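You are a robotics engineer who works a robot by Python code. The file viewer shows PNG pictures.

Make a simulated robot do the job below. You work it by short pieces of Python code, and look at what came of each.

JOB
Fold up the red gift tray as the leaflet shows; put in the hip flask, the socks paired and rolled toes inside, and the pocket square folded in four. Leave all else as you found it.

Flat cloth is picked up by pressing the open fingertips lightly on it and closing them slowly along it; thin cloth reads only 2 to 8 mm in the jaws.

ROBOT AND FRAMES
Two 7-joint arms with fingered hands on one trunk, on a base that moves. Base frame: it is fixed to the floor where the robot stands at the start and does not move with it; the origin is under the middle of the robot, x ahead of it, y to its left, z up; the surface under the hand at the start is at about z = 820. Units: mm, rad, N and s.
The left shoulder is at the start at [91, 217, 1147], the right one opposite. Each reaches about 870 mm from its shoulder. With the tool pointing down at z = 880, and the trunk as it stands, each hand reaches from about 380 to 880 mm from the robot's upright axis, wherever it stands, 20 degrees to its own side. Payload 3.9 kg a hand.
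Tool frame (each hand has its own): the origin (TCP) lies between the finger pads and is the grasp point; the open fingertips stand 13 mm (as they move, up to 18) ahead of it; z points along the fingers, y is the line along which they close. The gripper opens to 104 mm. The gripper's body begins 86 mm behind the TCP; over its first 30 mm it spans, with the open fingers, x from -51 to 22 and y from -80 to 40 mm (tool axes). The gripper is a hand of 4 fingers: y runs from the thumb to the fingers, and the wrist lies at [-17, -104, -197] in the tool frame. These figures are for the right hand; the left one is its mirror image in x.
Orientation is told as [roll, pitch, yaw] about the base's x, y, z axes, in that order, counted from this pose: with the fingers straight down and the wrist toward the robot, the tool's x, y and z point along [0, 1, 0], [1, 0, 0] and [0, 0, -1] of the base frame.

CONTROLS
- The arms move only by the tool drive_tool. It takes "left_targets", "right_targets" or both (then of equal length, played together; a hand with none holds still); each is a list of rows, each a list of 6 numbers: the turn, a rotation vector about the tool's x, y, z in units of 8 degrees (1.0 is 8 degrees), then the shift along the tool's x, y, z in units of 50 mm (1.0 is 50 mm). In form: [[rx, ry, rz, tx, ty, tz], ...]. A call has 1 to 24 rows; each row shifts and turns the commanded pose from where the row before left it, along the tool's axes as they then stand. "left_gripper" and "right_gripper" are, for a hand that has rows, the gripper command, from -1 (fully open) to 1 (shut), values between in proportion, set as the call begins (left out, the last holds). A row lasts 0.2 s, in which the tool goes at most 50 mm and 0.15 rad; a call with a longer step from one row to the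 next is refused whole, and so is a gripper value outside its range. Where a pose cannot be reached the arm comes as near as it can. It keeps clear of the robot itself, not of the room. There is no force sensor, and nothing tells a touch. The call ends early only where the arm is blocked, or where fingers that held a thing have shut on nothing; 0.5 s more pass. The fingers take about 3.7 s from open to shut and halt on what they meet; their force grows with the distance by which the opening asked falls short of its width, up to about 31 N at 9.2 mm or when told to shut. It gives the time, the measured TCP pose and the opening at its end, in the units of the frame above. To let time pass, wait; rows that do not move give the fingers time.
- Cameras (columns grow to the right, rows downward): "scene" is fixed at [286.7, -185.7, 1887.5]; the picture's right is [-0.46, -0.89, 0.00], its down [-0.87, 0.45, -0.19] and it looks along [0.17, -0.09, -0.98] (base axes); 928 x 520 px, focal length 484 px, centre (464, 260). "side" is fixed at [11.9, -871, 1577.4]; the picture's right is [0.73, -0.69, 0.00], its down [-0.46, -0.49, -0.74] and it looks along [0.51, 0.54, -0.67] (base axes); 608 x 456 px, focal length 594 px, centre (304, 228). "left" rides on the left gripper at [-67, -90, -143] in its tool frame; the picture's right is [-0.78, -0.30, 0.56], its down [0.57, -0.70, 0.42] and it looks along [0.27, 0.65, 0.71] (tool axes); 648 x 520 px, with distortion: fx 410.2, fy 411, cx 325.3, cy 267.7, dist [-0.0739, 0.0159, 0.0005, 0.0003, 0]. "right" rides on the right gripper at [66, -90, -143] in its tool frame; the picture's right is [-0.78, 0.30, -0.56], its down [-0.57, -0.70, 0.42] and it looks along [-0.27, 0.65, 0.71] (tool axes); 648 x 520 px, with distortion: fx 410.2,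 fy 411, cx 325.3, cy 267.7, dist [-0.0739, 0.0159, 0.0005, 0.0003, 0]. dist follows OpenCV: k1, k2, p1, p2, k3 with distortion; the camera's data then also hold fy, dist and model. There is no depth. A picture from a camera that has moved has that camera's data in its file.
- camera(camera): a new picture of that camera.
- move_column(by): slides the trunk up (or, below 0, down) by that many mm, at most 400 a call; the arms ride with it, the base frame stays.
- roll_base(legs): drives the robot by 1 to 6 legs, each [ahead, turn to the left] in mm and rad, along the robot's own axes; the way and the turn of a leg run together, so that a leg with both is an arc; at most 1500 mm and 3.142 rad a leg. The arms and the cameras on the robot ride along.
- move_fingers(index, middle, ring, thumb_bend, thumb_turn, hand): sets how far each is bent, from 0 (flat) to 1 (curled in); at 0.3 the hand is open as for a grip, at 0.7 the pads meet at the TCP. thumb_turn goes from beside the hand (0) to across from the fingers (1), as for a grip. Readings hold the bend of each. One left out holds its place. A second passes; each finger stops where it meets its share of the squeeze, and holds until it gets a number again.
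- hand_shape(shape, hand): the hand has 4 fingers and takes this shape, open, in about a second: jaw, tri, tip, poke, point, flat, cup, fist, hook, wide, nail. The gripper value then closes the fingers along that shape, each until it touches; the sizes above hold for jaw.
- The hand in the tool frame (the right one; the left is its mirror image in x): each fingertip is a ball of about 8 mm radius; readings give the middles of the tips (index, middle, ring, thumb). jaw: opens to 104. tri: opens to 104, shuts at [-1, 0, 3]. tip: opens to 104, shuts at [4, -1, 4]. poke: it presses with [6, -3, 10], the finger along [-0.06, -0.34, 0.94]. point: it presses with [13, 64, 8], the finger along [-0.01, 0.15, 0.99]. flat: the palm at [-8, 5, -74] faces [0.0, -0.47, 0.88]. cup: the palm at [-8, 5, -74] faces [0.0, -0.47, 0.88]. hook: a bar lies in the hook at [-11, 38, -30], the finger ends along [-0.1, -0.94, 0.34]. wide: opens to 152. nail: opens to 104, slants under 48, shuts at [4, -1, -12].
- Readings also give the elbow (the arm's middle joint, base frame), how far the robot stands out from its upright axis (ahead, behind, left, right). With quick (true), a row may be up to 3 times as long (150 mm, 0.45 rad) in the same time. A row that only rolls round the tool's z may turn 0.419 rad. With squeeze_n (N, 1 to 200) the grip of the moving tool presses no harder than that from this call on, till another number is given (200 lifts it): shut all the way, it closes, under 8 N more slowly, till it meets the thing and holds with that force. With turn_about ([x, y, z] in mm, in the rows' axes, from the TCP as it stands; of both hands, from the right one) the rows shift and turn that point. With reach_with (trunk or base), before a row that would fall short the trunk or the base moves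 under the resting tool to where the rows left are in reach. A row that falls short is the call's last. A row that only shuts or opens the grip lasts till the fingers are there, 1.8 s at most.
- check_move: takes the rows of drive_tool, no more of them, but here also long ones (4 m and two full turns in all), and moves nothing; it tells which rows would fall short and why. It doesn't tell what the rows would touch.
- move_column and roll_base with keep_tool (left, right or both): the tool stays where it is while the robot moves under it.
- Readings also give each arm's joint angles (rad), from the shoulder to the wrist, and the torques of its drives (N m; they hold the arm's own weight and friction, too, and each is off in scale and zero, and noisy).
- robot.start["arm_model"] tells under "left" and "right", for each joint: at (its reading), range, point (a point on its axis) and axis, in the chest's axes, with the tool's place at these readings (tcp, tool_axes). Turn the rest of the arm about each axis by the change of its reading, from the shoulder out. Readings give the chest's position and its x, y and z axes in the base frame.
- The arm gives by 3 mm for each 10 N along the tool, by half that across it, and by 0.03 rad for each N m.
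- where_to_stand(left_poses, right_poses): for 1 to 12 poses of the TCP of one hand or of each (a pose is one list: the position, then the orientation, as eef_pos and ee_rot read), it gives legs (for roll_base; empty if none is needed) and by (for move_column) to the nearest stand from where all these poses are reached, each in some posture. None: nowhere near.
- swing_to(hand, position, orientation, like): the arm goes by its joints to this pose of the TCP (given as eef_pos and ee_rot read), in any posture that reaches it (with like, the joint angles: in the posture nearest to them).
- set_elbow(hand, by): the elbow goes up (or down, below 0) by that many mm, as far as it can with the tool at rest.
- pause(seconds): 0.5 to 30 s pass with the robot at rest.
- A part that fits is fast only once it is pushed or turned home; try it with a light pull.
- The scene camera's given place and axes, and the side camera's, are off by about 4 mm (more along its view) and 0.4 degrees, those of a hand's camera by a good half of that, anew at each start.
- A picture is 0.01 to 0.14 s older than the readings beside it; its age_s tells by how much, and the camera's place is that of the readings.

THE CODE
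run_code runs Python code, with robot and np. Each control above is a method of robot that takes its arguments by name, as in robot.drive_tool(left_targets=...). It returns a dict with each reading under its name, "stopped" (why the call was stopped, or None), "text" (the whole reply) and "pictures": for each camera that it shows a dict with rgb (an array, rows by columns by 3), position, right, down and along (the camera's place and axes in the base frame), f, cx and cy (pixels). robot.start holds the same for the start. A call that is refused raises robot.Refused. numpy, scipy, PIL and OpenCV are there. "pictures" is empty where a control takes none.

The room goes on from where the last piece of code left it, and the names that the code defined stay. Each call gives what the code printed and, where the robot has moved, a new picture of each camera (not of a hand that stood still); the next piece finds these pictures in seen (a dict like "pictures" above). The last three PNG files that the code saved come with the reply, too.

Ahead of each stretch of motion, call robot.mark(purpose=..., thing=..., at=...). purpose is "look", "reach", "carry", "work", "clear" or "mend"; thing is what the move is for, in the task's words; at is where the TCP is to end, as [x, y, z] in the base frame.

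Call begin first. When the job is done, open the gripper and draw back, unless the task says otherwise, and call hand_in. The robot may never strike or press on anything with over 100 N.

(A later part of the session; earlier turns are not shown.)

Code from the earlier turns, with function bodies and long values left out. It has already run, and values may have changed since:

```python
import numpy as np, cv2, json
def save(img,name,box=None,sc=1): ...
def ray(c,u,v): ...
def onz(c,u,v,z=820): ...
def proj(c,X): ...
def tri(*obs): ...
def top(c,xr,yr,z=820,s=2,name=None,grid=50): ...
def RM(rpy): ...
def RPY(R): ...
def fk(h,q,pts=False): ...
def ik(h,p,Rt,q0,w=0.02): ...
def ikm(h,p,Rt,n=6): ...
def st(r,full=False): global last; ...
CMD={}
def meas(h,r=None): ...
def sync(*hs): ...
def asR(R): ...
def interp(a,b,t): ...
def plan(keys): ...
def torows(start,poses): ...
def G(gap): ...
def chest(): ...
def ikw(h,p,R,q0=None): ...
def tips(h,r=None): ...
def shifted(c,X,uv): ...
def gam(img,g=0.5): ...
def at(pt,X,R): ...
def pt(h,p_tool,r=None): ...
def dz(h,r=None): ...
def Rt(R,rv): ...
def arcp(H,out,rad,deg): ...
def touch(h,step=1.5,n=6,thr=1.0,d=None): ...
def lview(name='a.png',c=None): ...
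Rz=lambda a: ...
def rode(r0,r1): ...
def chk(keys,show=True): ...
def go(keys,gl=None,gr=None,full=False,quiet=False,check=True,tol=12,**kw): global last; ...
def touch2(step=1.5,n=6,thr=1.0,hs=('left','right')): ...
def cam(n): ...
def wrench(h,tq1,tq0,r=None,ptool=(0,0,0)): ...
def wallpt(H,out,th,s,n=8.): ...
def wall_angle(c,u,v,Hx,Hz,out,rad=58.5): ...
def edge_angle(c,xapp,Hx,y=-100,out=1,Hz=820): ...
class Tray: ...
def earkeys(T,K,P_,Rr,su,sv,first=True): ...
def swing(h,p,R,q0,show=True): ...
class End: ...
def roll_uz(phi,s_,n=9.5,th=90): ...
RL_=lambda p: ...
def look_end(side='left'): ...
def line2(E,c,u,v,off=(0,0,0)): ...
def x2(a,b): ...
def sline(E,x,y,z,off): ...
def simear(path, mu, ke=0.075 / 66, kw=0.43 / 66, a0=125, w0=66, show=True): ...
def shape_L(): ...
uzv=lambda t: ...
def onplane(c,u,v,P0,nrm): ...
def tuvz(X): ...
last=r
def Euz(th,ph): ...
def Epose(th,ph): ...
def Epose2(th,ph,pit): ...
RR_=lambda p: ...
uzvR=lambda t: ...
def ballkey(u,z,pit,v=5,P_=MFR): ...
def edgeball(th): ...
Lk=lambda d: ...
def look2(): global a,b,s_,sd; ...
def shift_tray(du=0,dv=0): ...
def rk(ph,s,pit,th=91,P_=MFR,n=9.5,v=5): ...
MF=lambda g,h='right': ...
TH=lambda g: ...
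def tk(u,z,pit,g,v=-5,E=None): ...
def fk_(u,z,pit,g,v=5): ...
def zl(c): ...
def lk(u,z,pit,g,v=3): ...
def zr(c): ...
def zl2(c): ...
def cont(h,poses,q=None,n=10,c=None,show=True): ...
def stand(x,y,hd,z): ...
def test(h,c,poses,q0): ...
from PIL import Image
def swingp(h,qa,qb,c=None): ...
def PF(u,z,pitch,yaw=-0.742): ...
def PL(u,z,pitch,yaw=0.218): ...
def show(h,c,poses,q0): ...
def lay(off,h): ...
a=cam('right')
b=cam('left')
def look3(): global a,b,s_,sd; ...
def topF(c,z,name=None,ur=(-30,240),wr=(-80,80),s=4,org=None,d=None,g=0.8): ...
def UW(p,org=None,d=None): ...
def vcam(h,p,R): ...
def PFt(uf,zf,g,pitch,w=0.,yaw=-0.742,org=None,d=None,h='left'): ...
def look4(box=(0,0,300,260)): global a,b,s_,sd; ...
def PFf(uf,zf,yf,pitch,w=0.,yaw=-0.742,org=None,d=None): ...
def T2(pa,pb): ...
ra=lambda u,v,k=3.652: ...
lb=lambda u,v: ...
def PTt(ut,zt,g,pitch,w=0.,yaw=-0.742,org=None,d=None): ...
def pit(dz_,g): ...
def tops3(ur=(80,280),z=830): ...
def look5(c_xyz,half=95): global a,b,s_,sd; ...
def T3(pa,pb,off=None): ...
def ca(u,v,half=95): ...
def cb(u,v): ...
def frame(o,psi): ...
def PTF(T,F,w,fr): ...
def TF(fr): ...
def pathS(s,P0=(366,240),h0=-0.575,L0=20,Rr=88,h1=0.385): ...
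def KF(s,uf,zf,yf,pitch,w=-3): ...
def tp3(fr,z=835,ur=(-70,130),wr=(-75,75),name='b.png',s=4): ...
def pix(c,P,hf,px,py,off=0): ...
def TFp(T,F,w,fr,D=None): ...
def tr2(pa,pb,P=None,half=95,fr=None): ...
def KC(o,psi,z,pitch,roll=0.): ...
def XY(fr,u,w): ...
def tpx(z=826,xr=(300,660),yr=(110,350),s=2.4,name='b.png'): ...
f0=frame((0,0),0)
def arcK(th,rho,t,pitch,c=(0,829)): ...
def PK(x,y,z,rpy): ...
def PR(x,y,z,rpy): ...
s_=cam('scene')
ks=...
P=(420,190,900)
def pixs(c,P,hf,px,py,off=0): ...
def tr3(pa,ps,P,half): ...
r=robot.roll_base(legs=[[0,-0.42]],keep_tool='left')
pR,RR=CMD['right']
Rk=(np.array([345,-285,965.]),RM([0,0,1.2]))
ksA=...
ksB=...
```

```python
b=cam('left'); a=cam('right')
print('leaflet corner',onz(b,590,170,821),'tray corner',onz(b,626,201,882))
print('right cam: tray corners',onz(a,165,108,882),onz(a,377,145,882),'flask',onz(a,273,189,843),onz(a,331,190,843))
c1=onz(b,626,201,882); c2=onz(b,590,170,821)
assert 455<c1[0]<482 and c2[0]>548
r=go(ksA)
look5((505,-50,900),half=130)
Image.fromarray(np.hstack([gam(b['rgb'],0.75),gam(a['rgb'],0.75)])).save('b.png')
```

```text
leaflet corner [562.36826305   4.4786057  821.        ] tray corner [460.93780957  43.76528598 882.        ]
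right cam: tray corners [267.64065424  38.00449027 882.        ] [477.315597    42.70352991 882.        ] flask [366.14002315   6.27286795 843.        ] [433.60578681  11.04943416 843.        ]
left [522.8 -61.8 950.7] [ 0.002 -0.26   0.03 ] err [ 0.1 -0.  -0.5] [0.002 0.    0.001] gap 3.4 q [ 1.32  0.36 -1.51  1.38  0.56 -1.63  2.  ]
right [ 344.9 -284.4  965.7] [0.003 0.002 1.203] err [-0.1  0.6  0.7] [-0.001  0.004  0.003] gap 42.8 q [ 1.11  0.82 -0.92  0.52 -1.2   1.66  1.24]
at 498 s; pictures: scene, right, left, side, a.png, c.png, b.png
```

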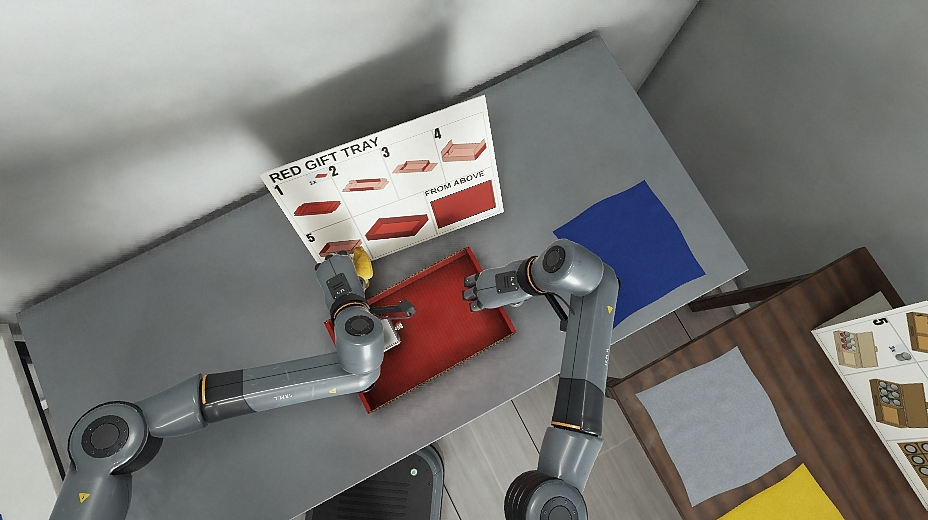

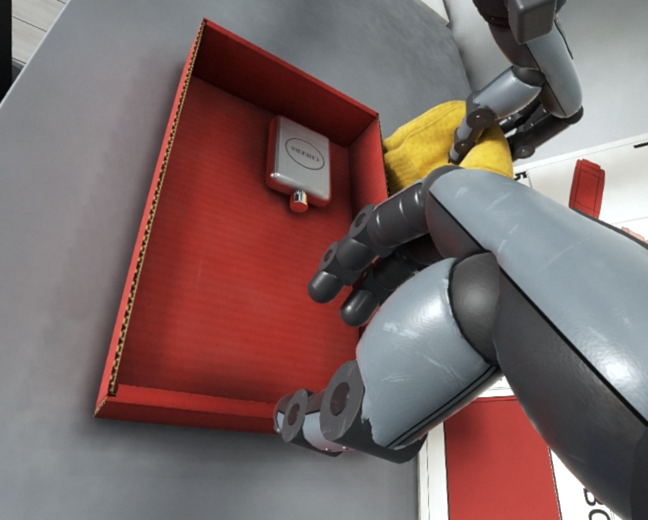

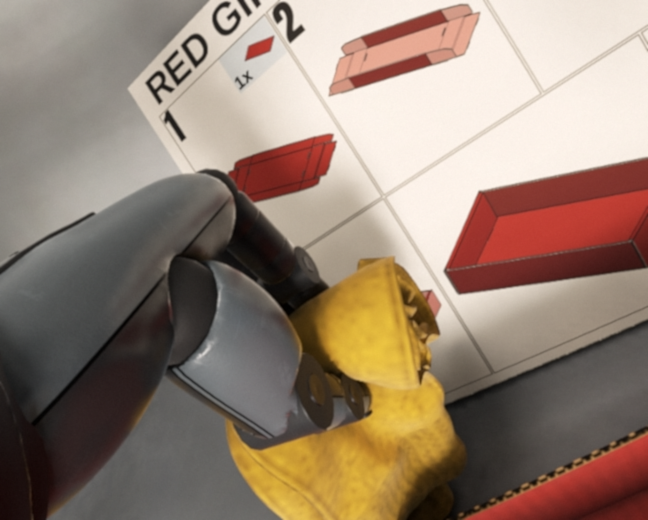

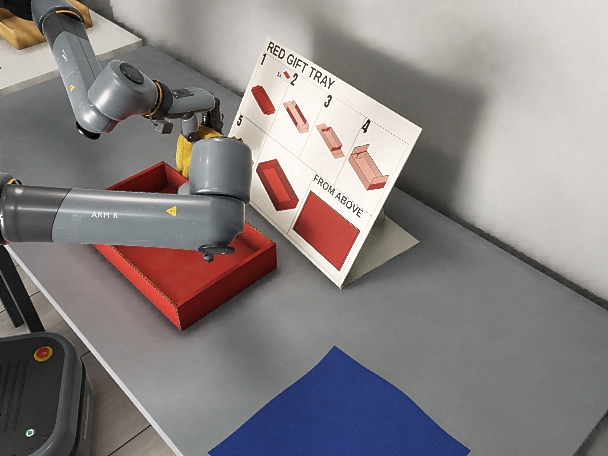

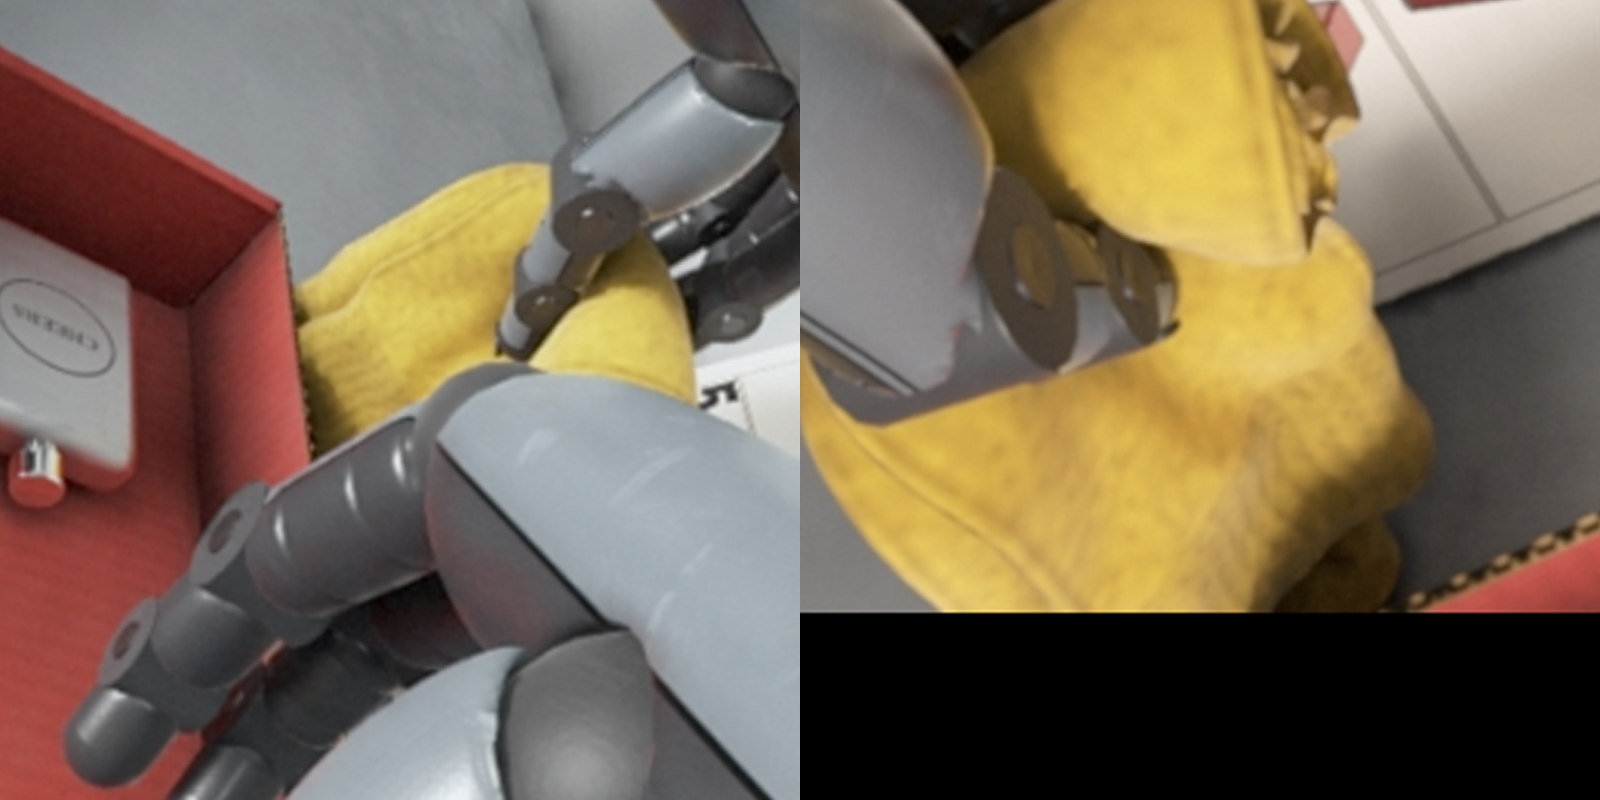

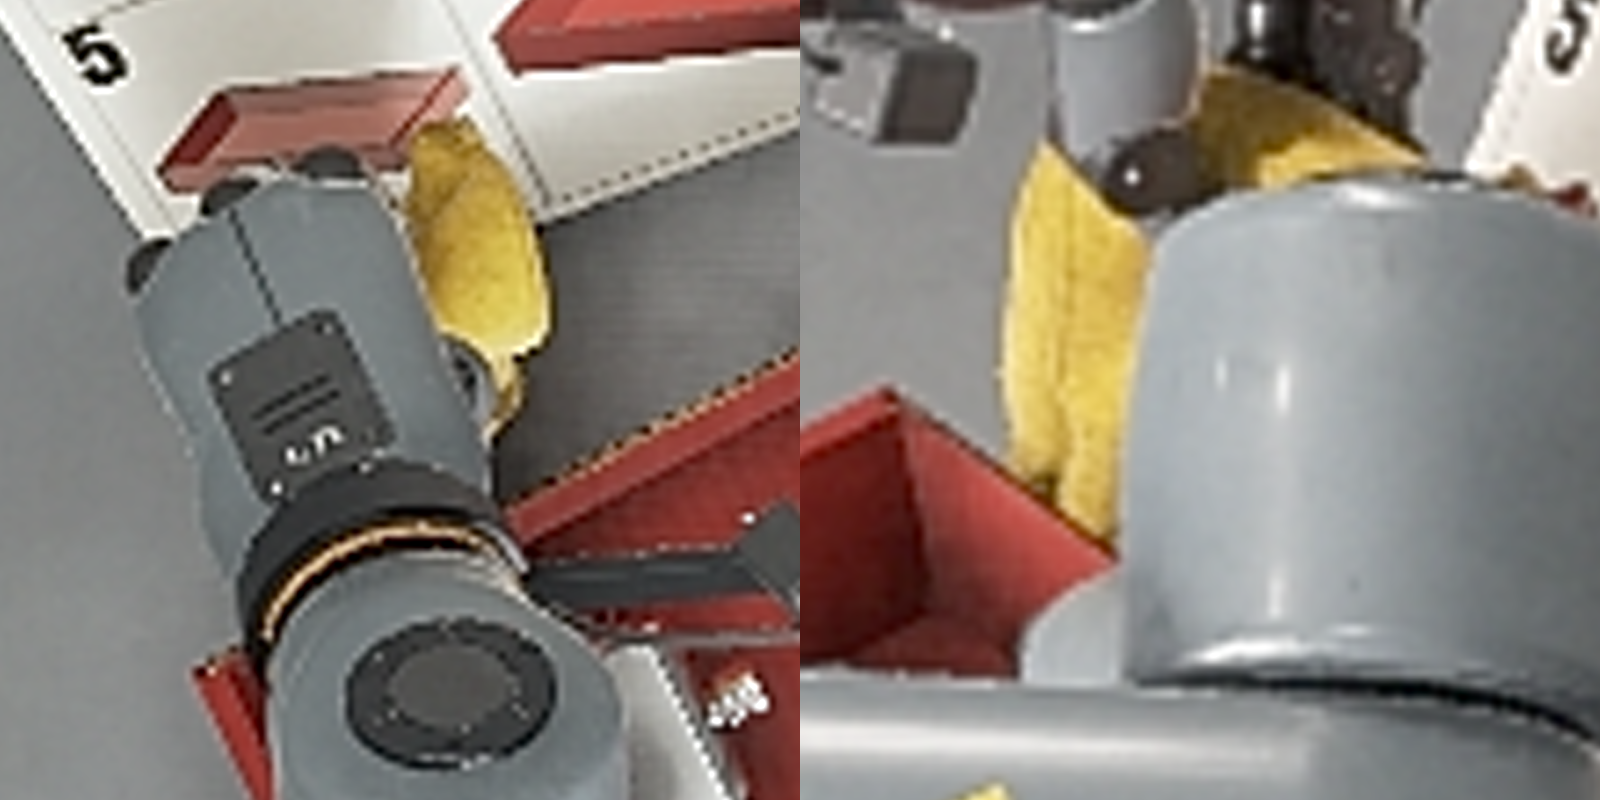

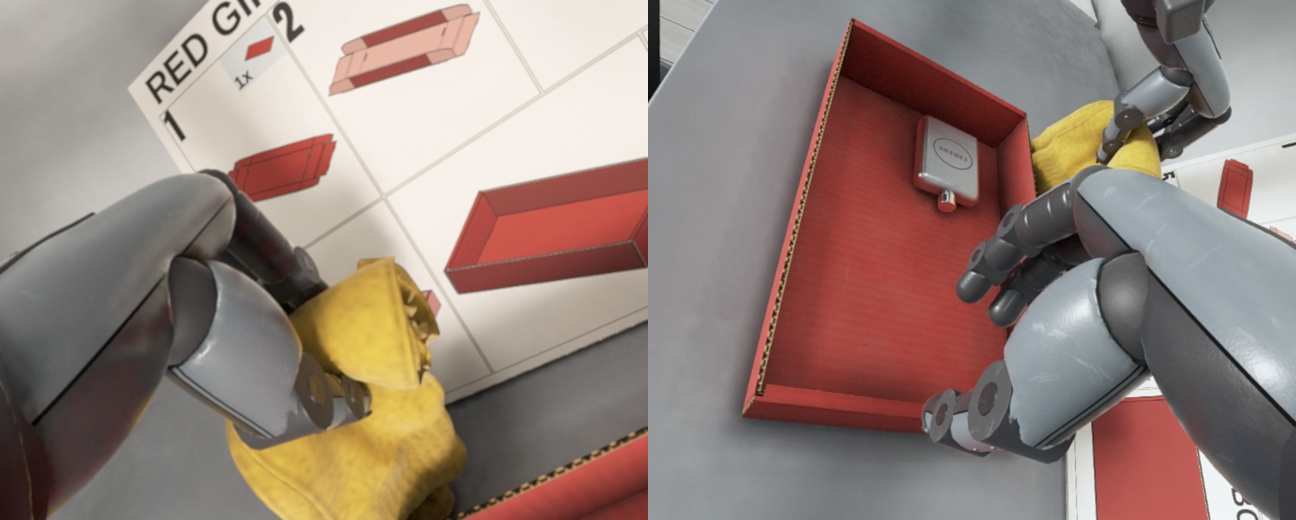

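```python
r=go([dict(L=PR(480,-62,932,[0,-0.2,0.03]),v=18),dict(L=PR(445,-62,922,[0,-0.05,0.03]),v=18),dict(L=PR(408,-62,915,[0,0.15,0.03]),v=18)])
look5((425,-55,895),half=130)
Image.fromarray(np.hstack([gam(b['rgb'],0.75),gam(a['rgb'],0.75)])).save('b.png')
```

```text
left [417.4 -61.7 918.1] [0.001 0.152 0.028] err [-0.1  0.   0.5] [ 0.001  0.002 -0.002] gap 2.7 q [ 1.21  0.33 -1.32  1.5   0.79 -1.67  1.98]
at 501 s; pictures: scene, left, side, a.png, c.png, b.png
```

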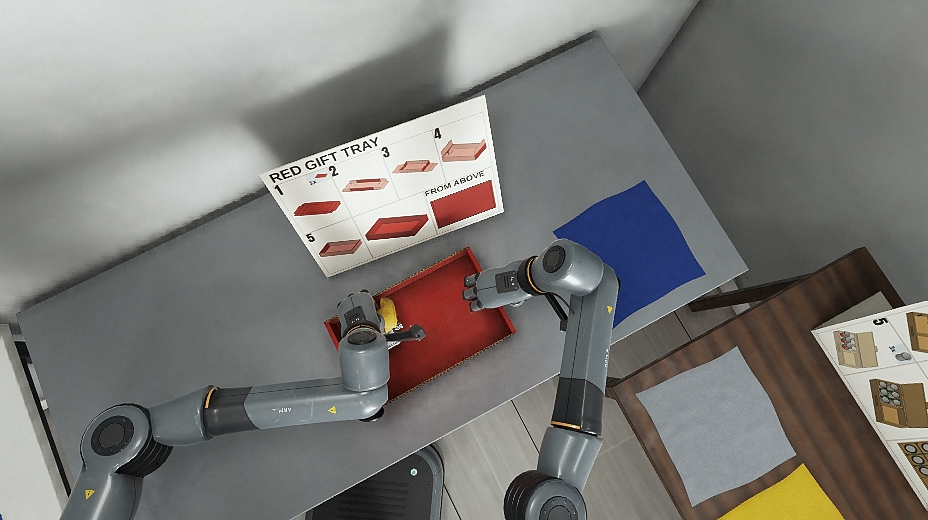

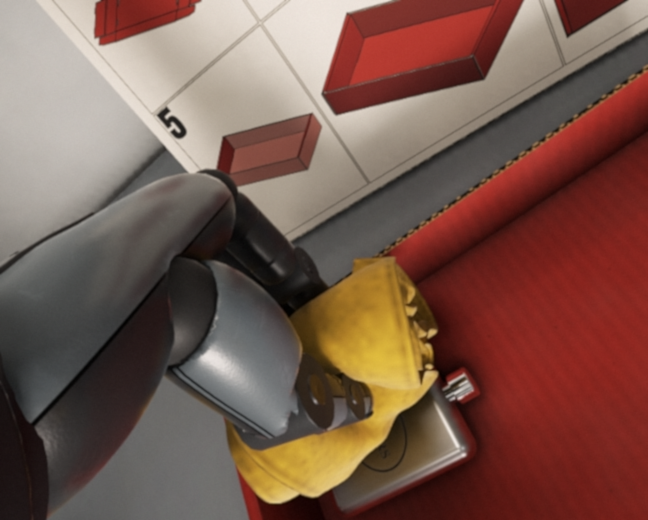

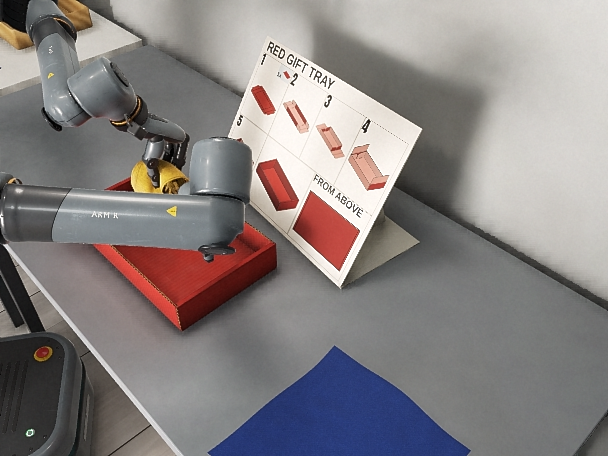

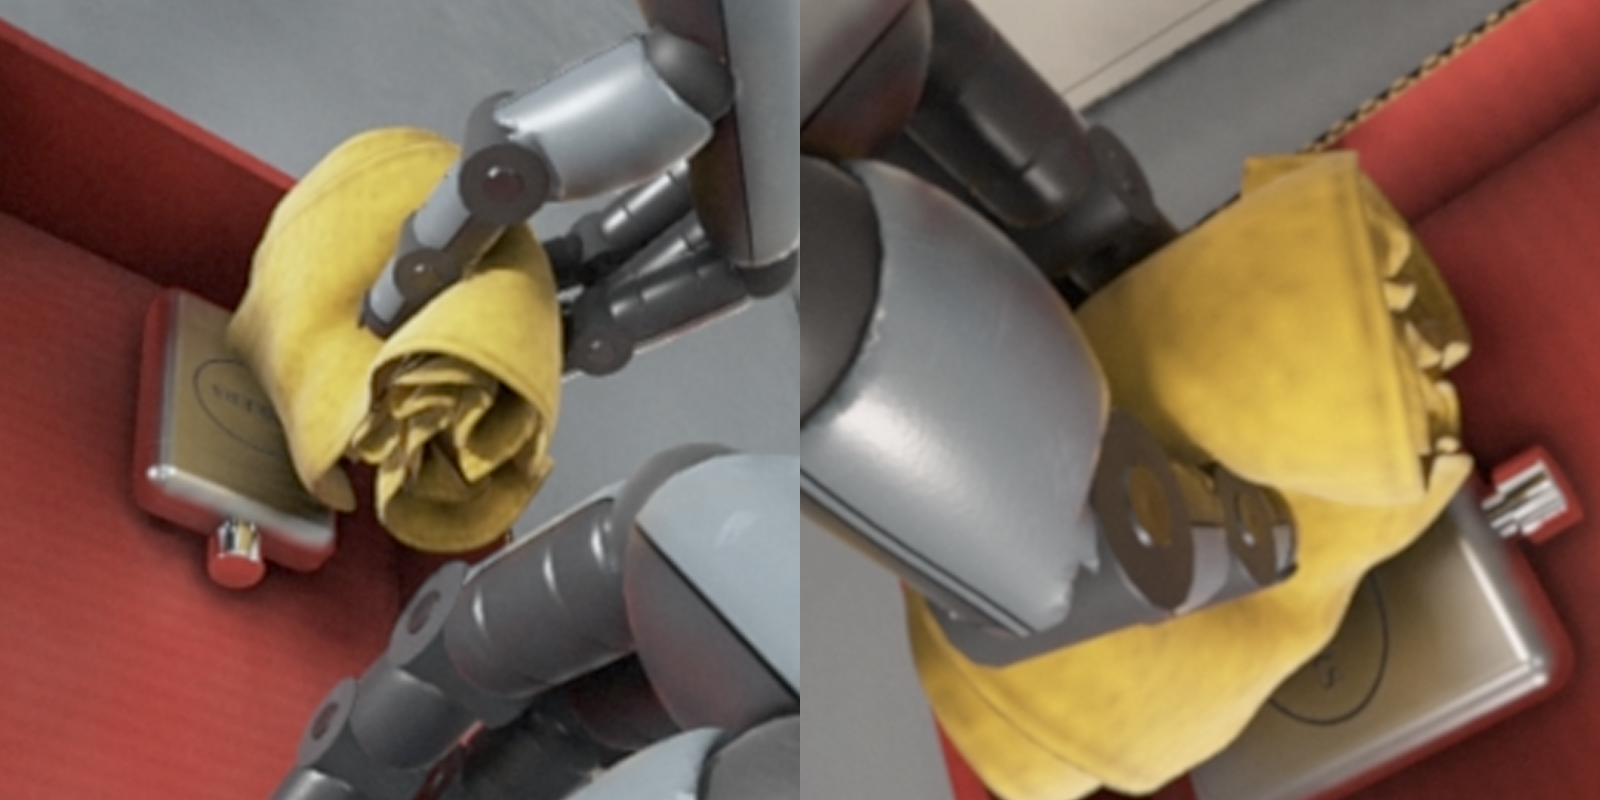

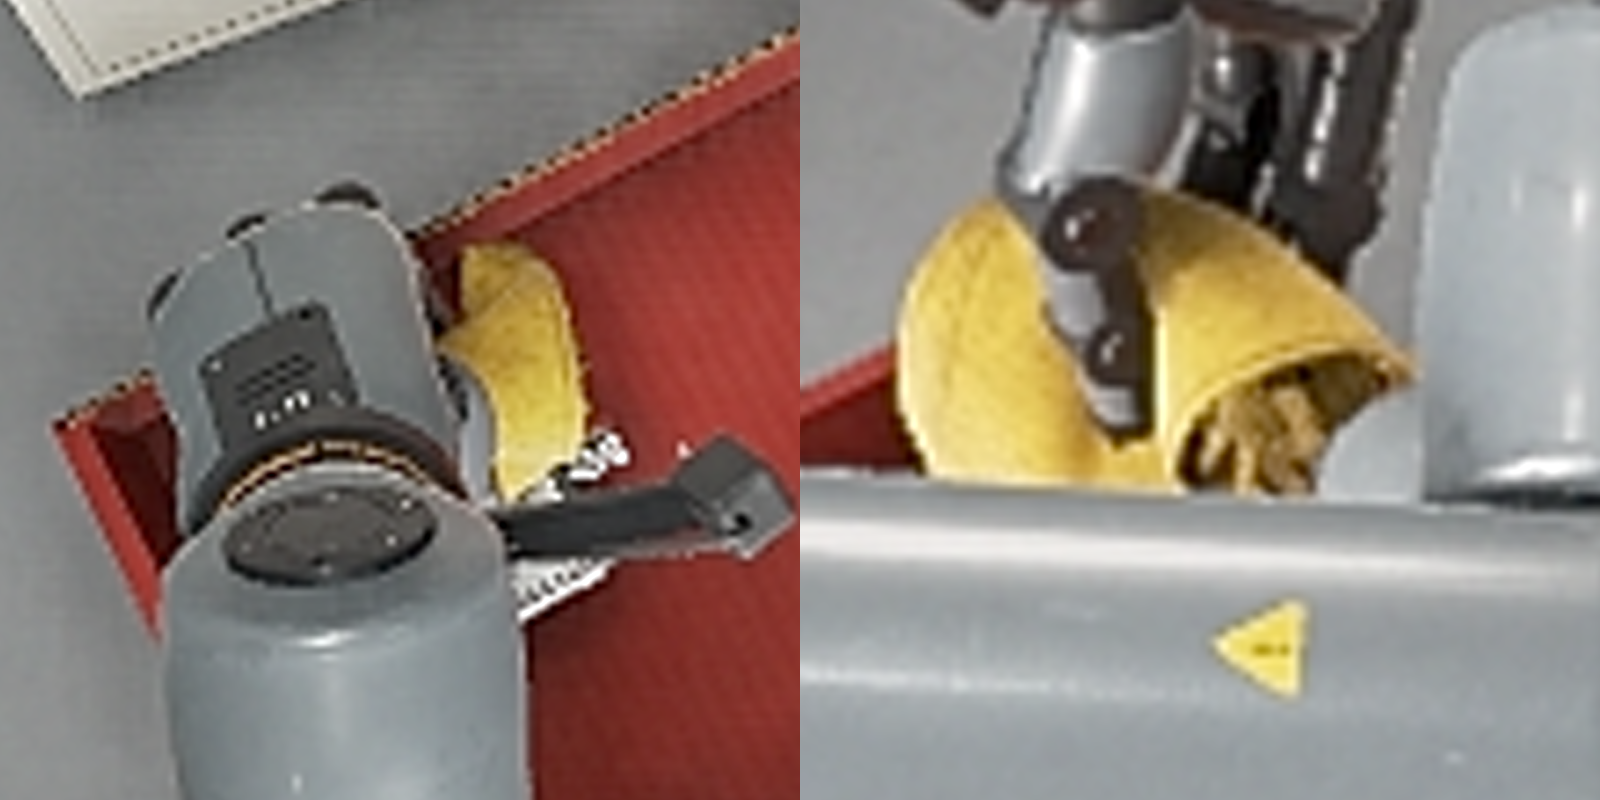

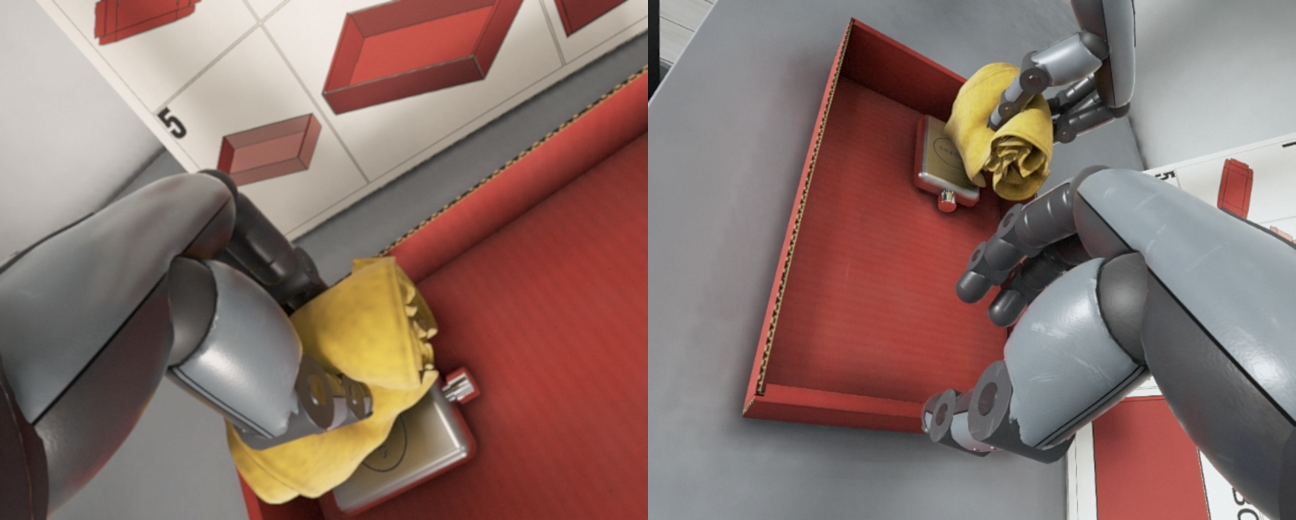

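```python
r=go([dict(L=PR(372,-62,897,[0,0.3,0.03]),v=16),dict(L=PR(340,-62,880,[0,0.42,0.03]),v=14),dict(L=PR(322,-62,864,[0,0.42,0.03]),v=12)])
look5((335,-55,855),half=120)
Image.fromarray(np.hstack([gam(b['rgb'],0.75),gam(a['rgb'],0.75)])).save('b.png')
```

```text
left [332.3 -61.7 864.1] [-0.005  0.419  0.03 ] err [0.5 0.  0.1] [-0.005 -0.001  0.002] gap 2.7 q [ 1.09  0.26 -1.29  1.52  0.9  -1.61  2.02]
at 503 s; pictures: scene, left, side, a.png, c.png, b.png
```

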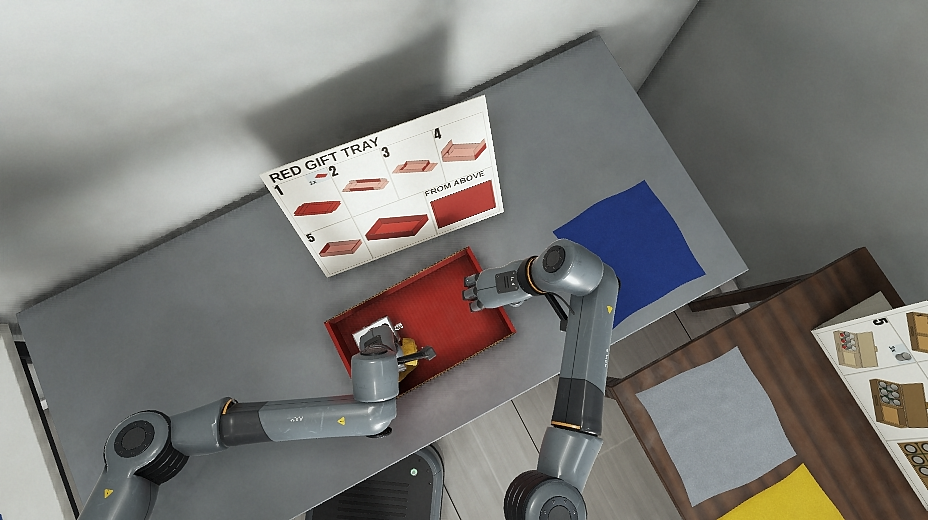

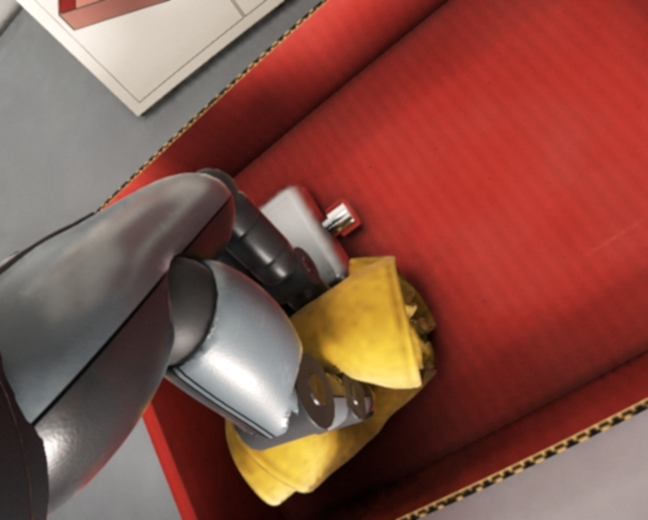

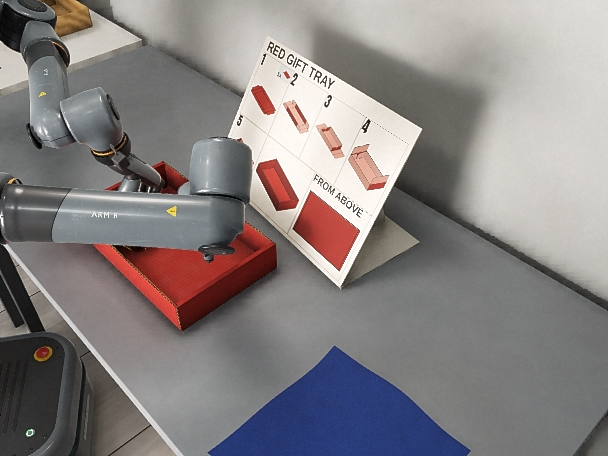

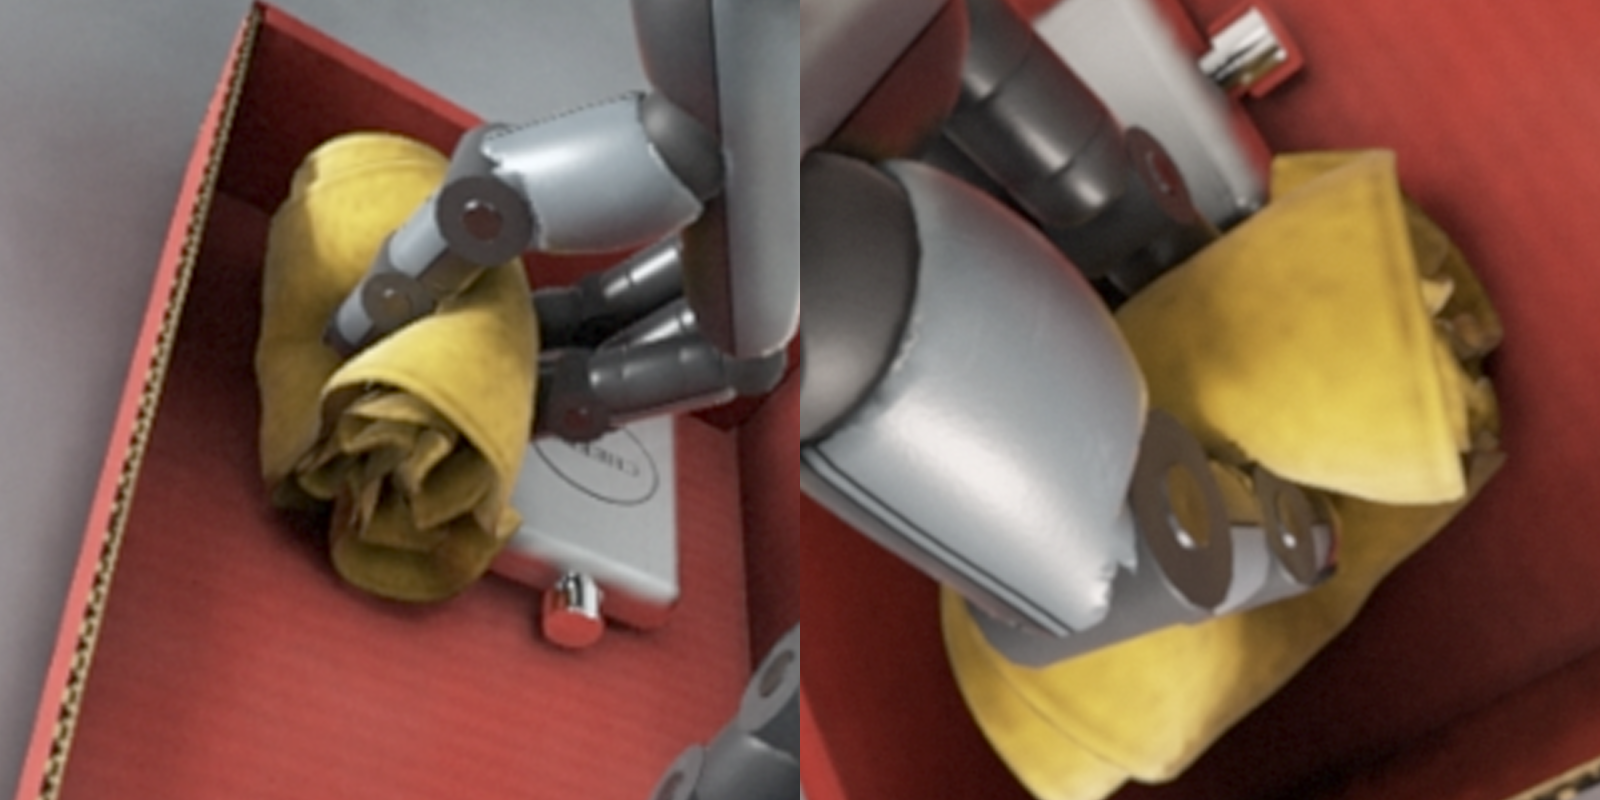

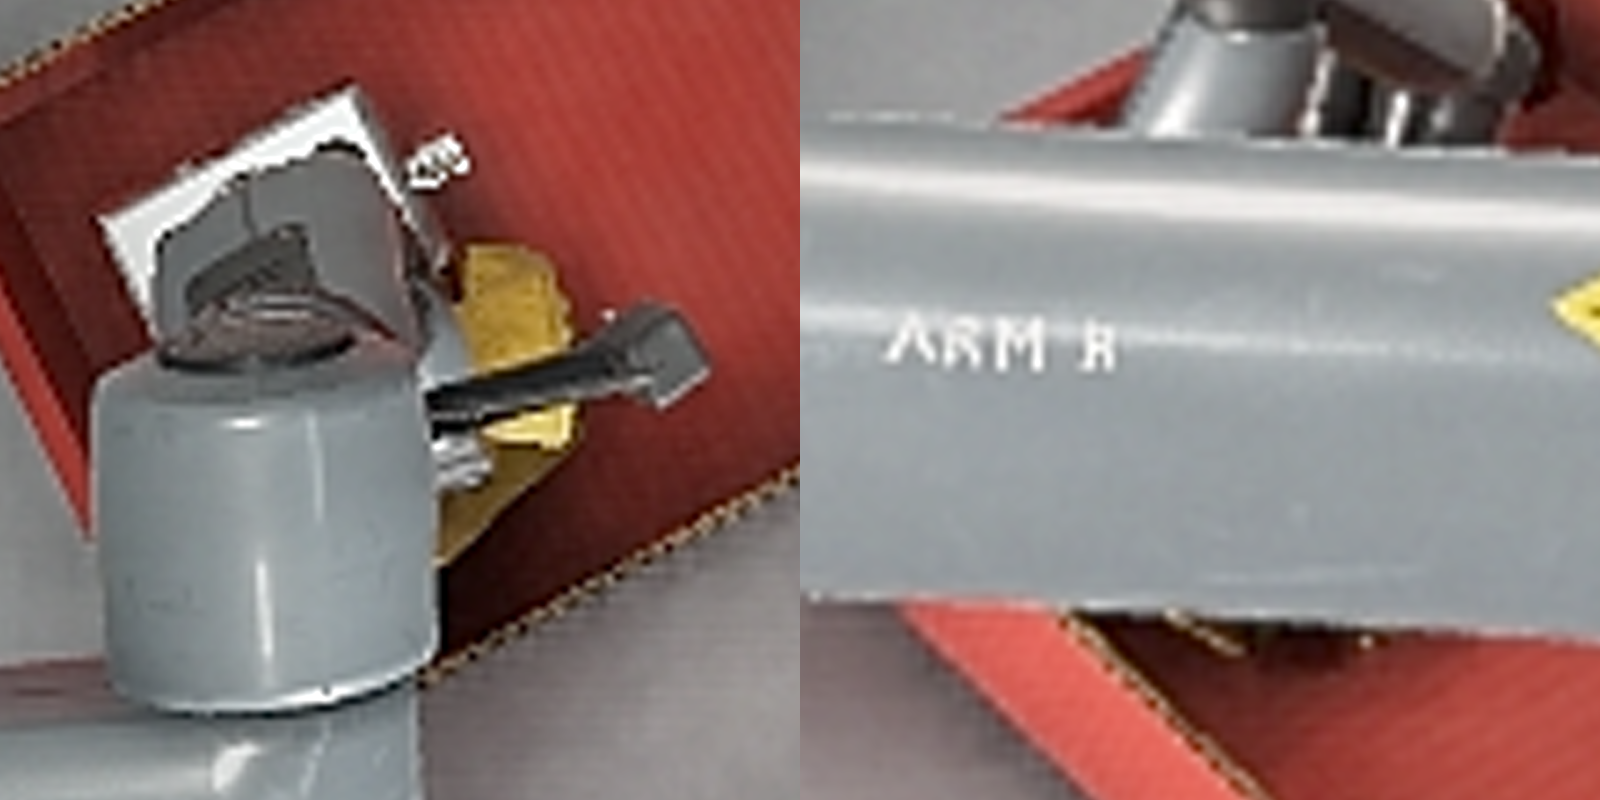

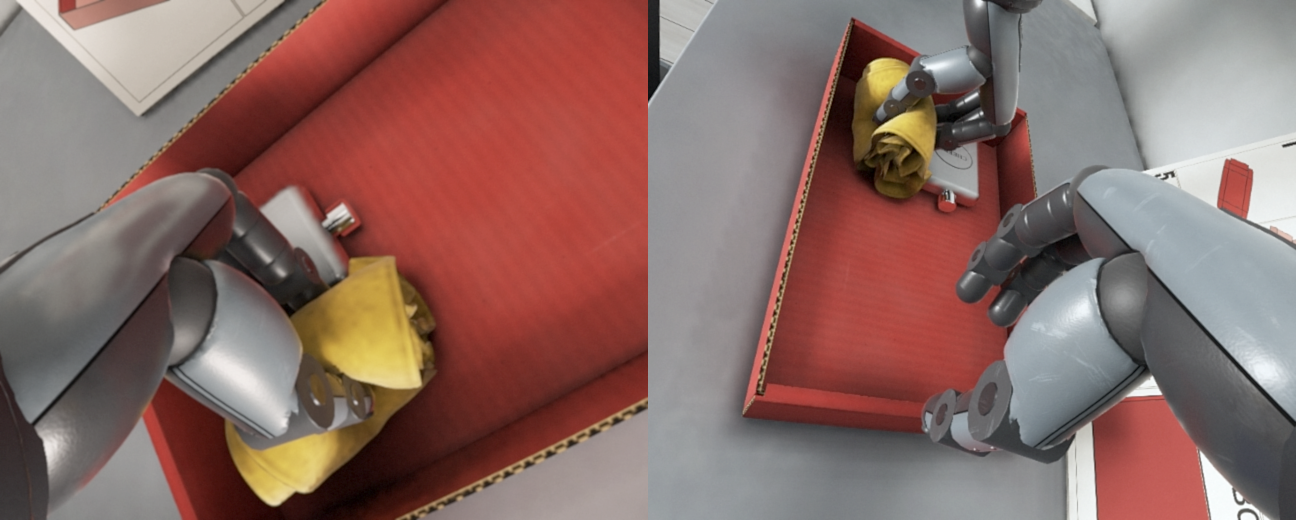

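```python
tq0=last['left_joint torques']
r=go([dict(L=PR(319,-62,848,[0,0.32,0.03]),v=8)],full=True); print(tips('left'),wrench('left',r['left_joint torques'],tq0))
robot.mark(purpose='clear',thing='rolled socks',at=[330,-55,945])
def PC0(x,y,z,rpy): return at((0,-1,3.6),np.array([x,y,z],float),RM(rpy))
r=go([dict(L=PC0(324,-62,847,[0,0.26,0.03]),n=3),dict(L=PC0(323,-62,851,[0,0.2,0.03]),n=4)],gl=G(38)); print(tips('left'))
look5((325,-55,850),half=120)
```

```text
left [328.5 -62.2 850.4] [0.    0.321 0.028] err [-0.3 -0.5  1.4] [-0.     0.001 -0.002] gap 2.7 q [ 1.09  0.23 -1.36  1.51  0.81 -1.62  2.08]
    bend [0.68, 0.7, 0.71, 0.6, 1.0] tips [[-7.5, 4.7, 5.6], [11.0, 4.7, 4.6], [30.3, 2.4, 1.6], [0.9, -24.2, 4.5]] tq [16.5, 0.19, 7.35, 2.93, -1.25, -0.25, 0.39]
[[331.4 -69.6 843.6]
 [331.2 -51.1 844.6]
 [329.4 -31.9 848.1]
 [304.1 -62.  853.8]] (array([-0.1, -0.2,  2.3]), 1.4)
left [325.2 -62.4 854.8] [-0.002  0.197  0.028] err [ 0.5 -0.5  0.5] [-0.002 -0.003 -0.002] gap 32.1 q [ 1.11  0.2  -1.42  1.53  0.73 -1.68  2.15]
[[349.2 -70.9 846.9]
 [350.  -50.1 845.8]
 [347.2 -30.8 850.4]
 [306.9 -63.1 856.1]]
at 506 s; pictures: scene, left, side, a.png, c.png
```

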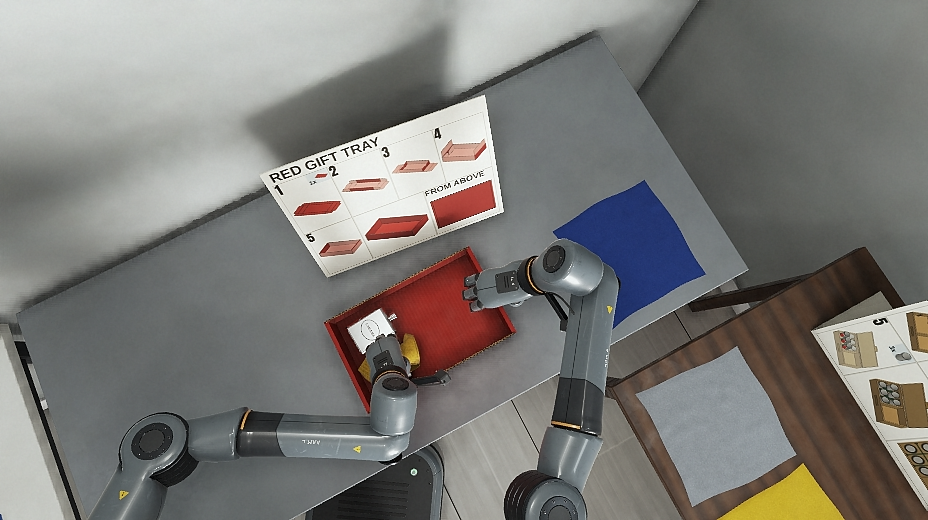

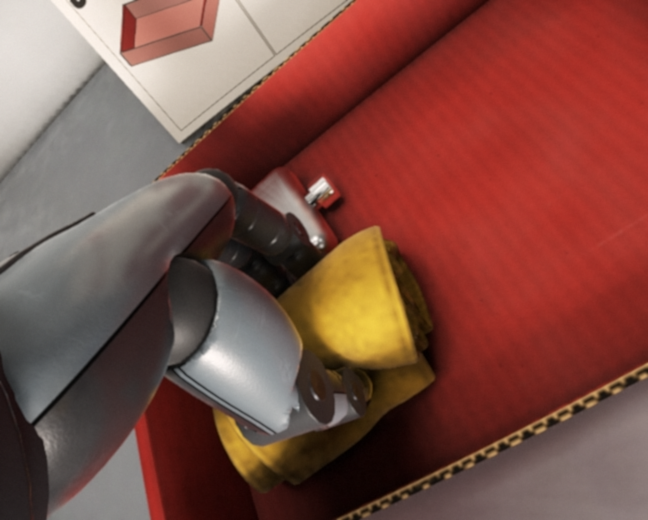

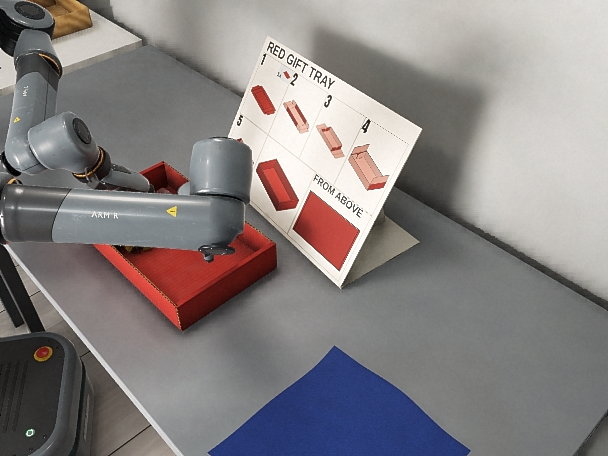

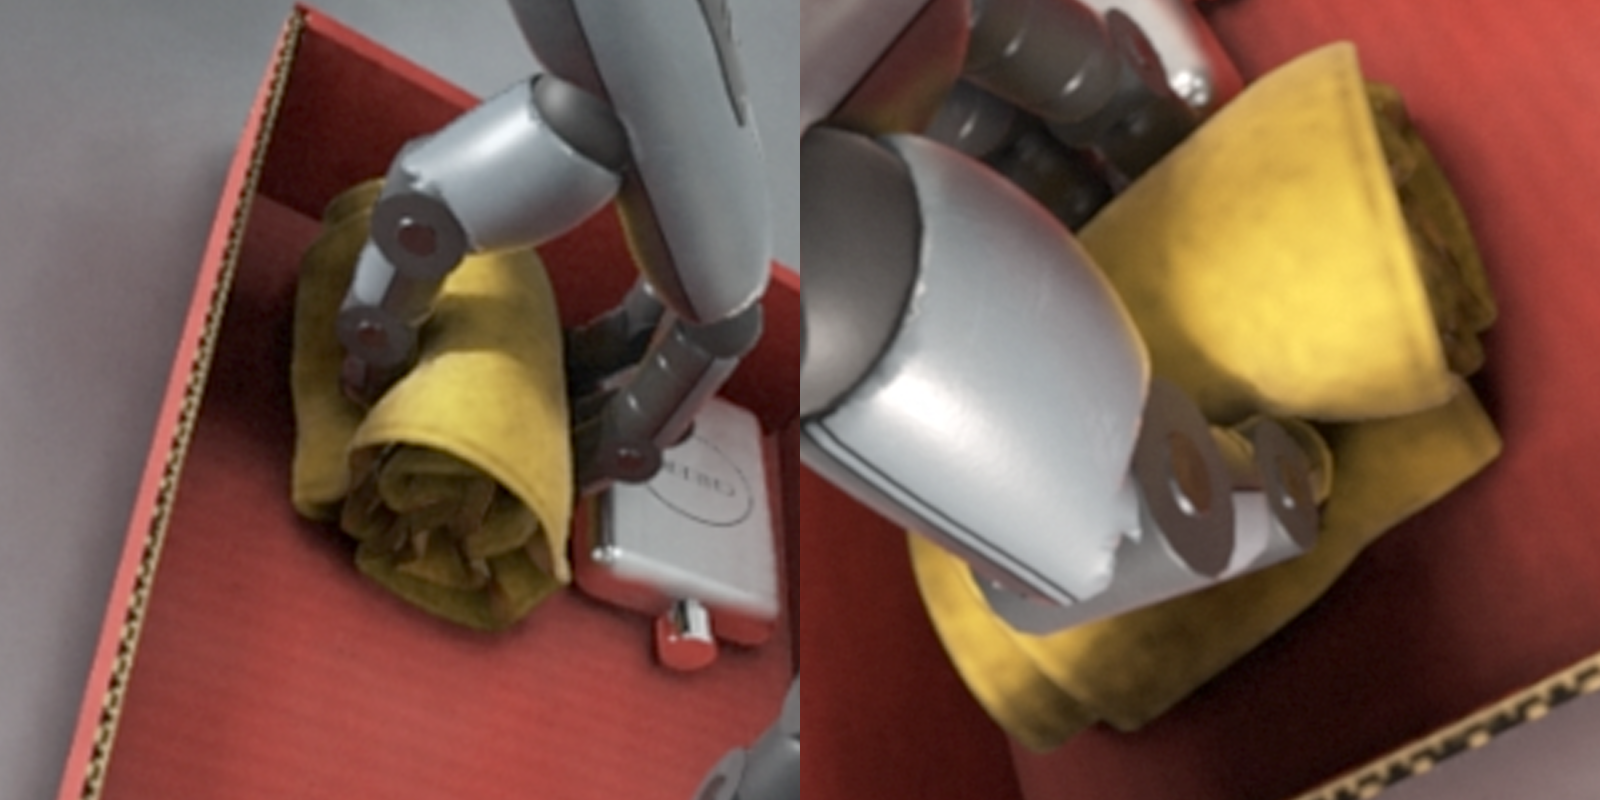

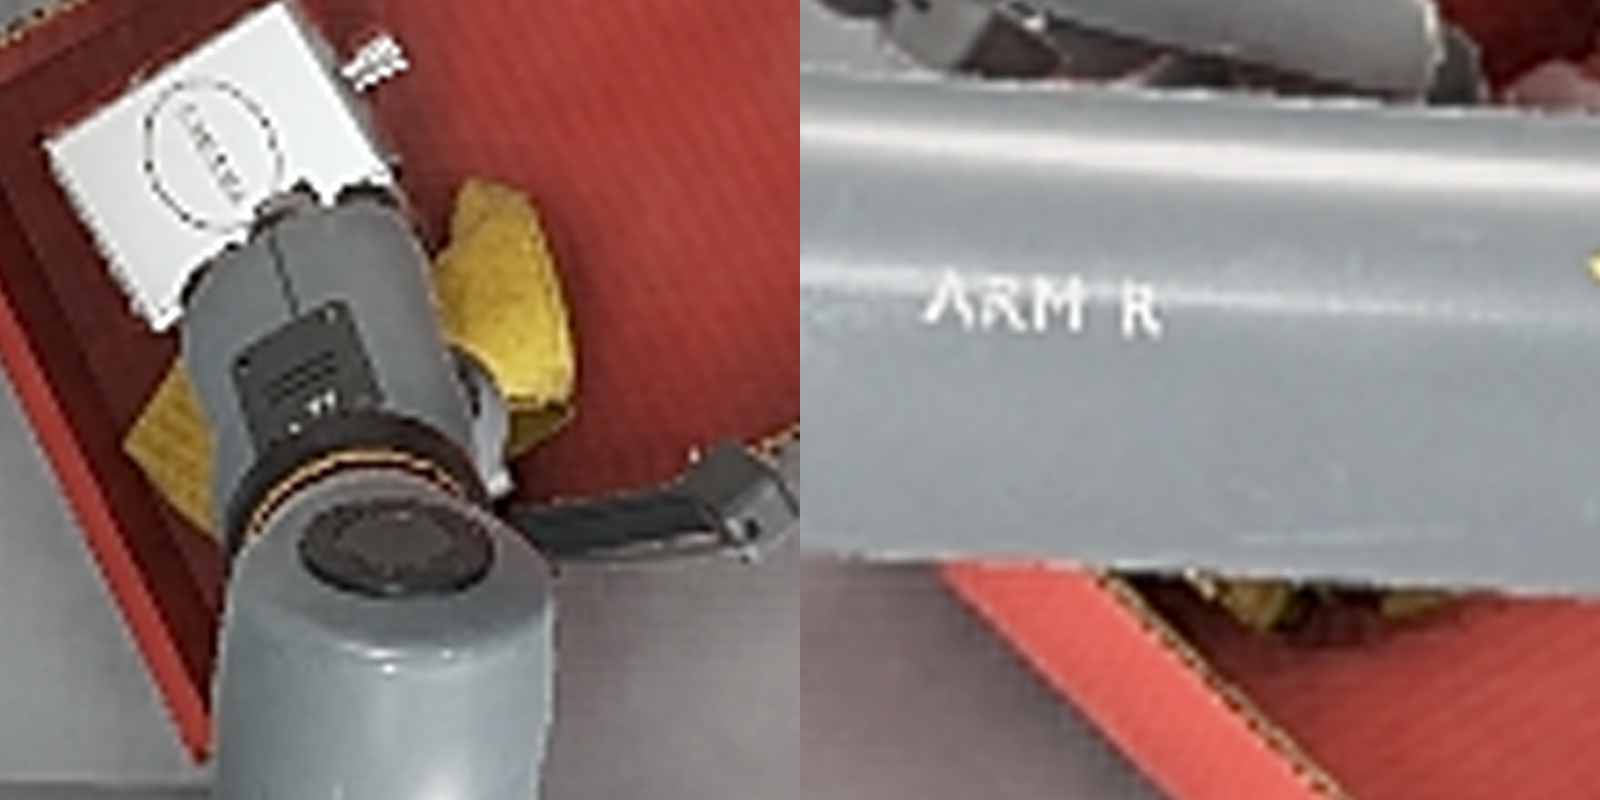

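```python
r=go([dict(L=PC0(323,-62,868,[0,0.12,0.03]),n=3),dict(L=PC0(325,-60,905,[0,0.1,0.03]),n=2),dict(L=PC0(372,20,985,[0,0.15,0.0]),n=3)],gl=G(48))
look5((320,-50,850),half=120)
Image.fromarray(np.hstack([gam(b['rgb'],0.7),gam(a['rgb'],0.7)])).save('b.png')
```

```text
left [373.6  19.2 988.2] [-0.002  0.147  0.001] err [ 0.1 -0.8 -0.2] [-0.002 -0.003  0.001] gap 46.6 q [ 1.33  0.64 -1.35  2.03  1.   -1.79  2.18]
at 508 s; pictures: scene, left, side, a.png, c.png, b.png
```

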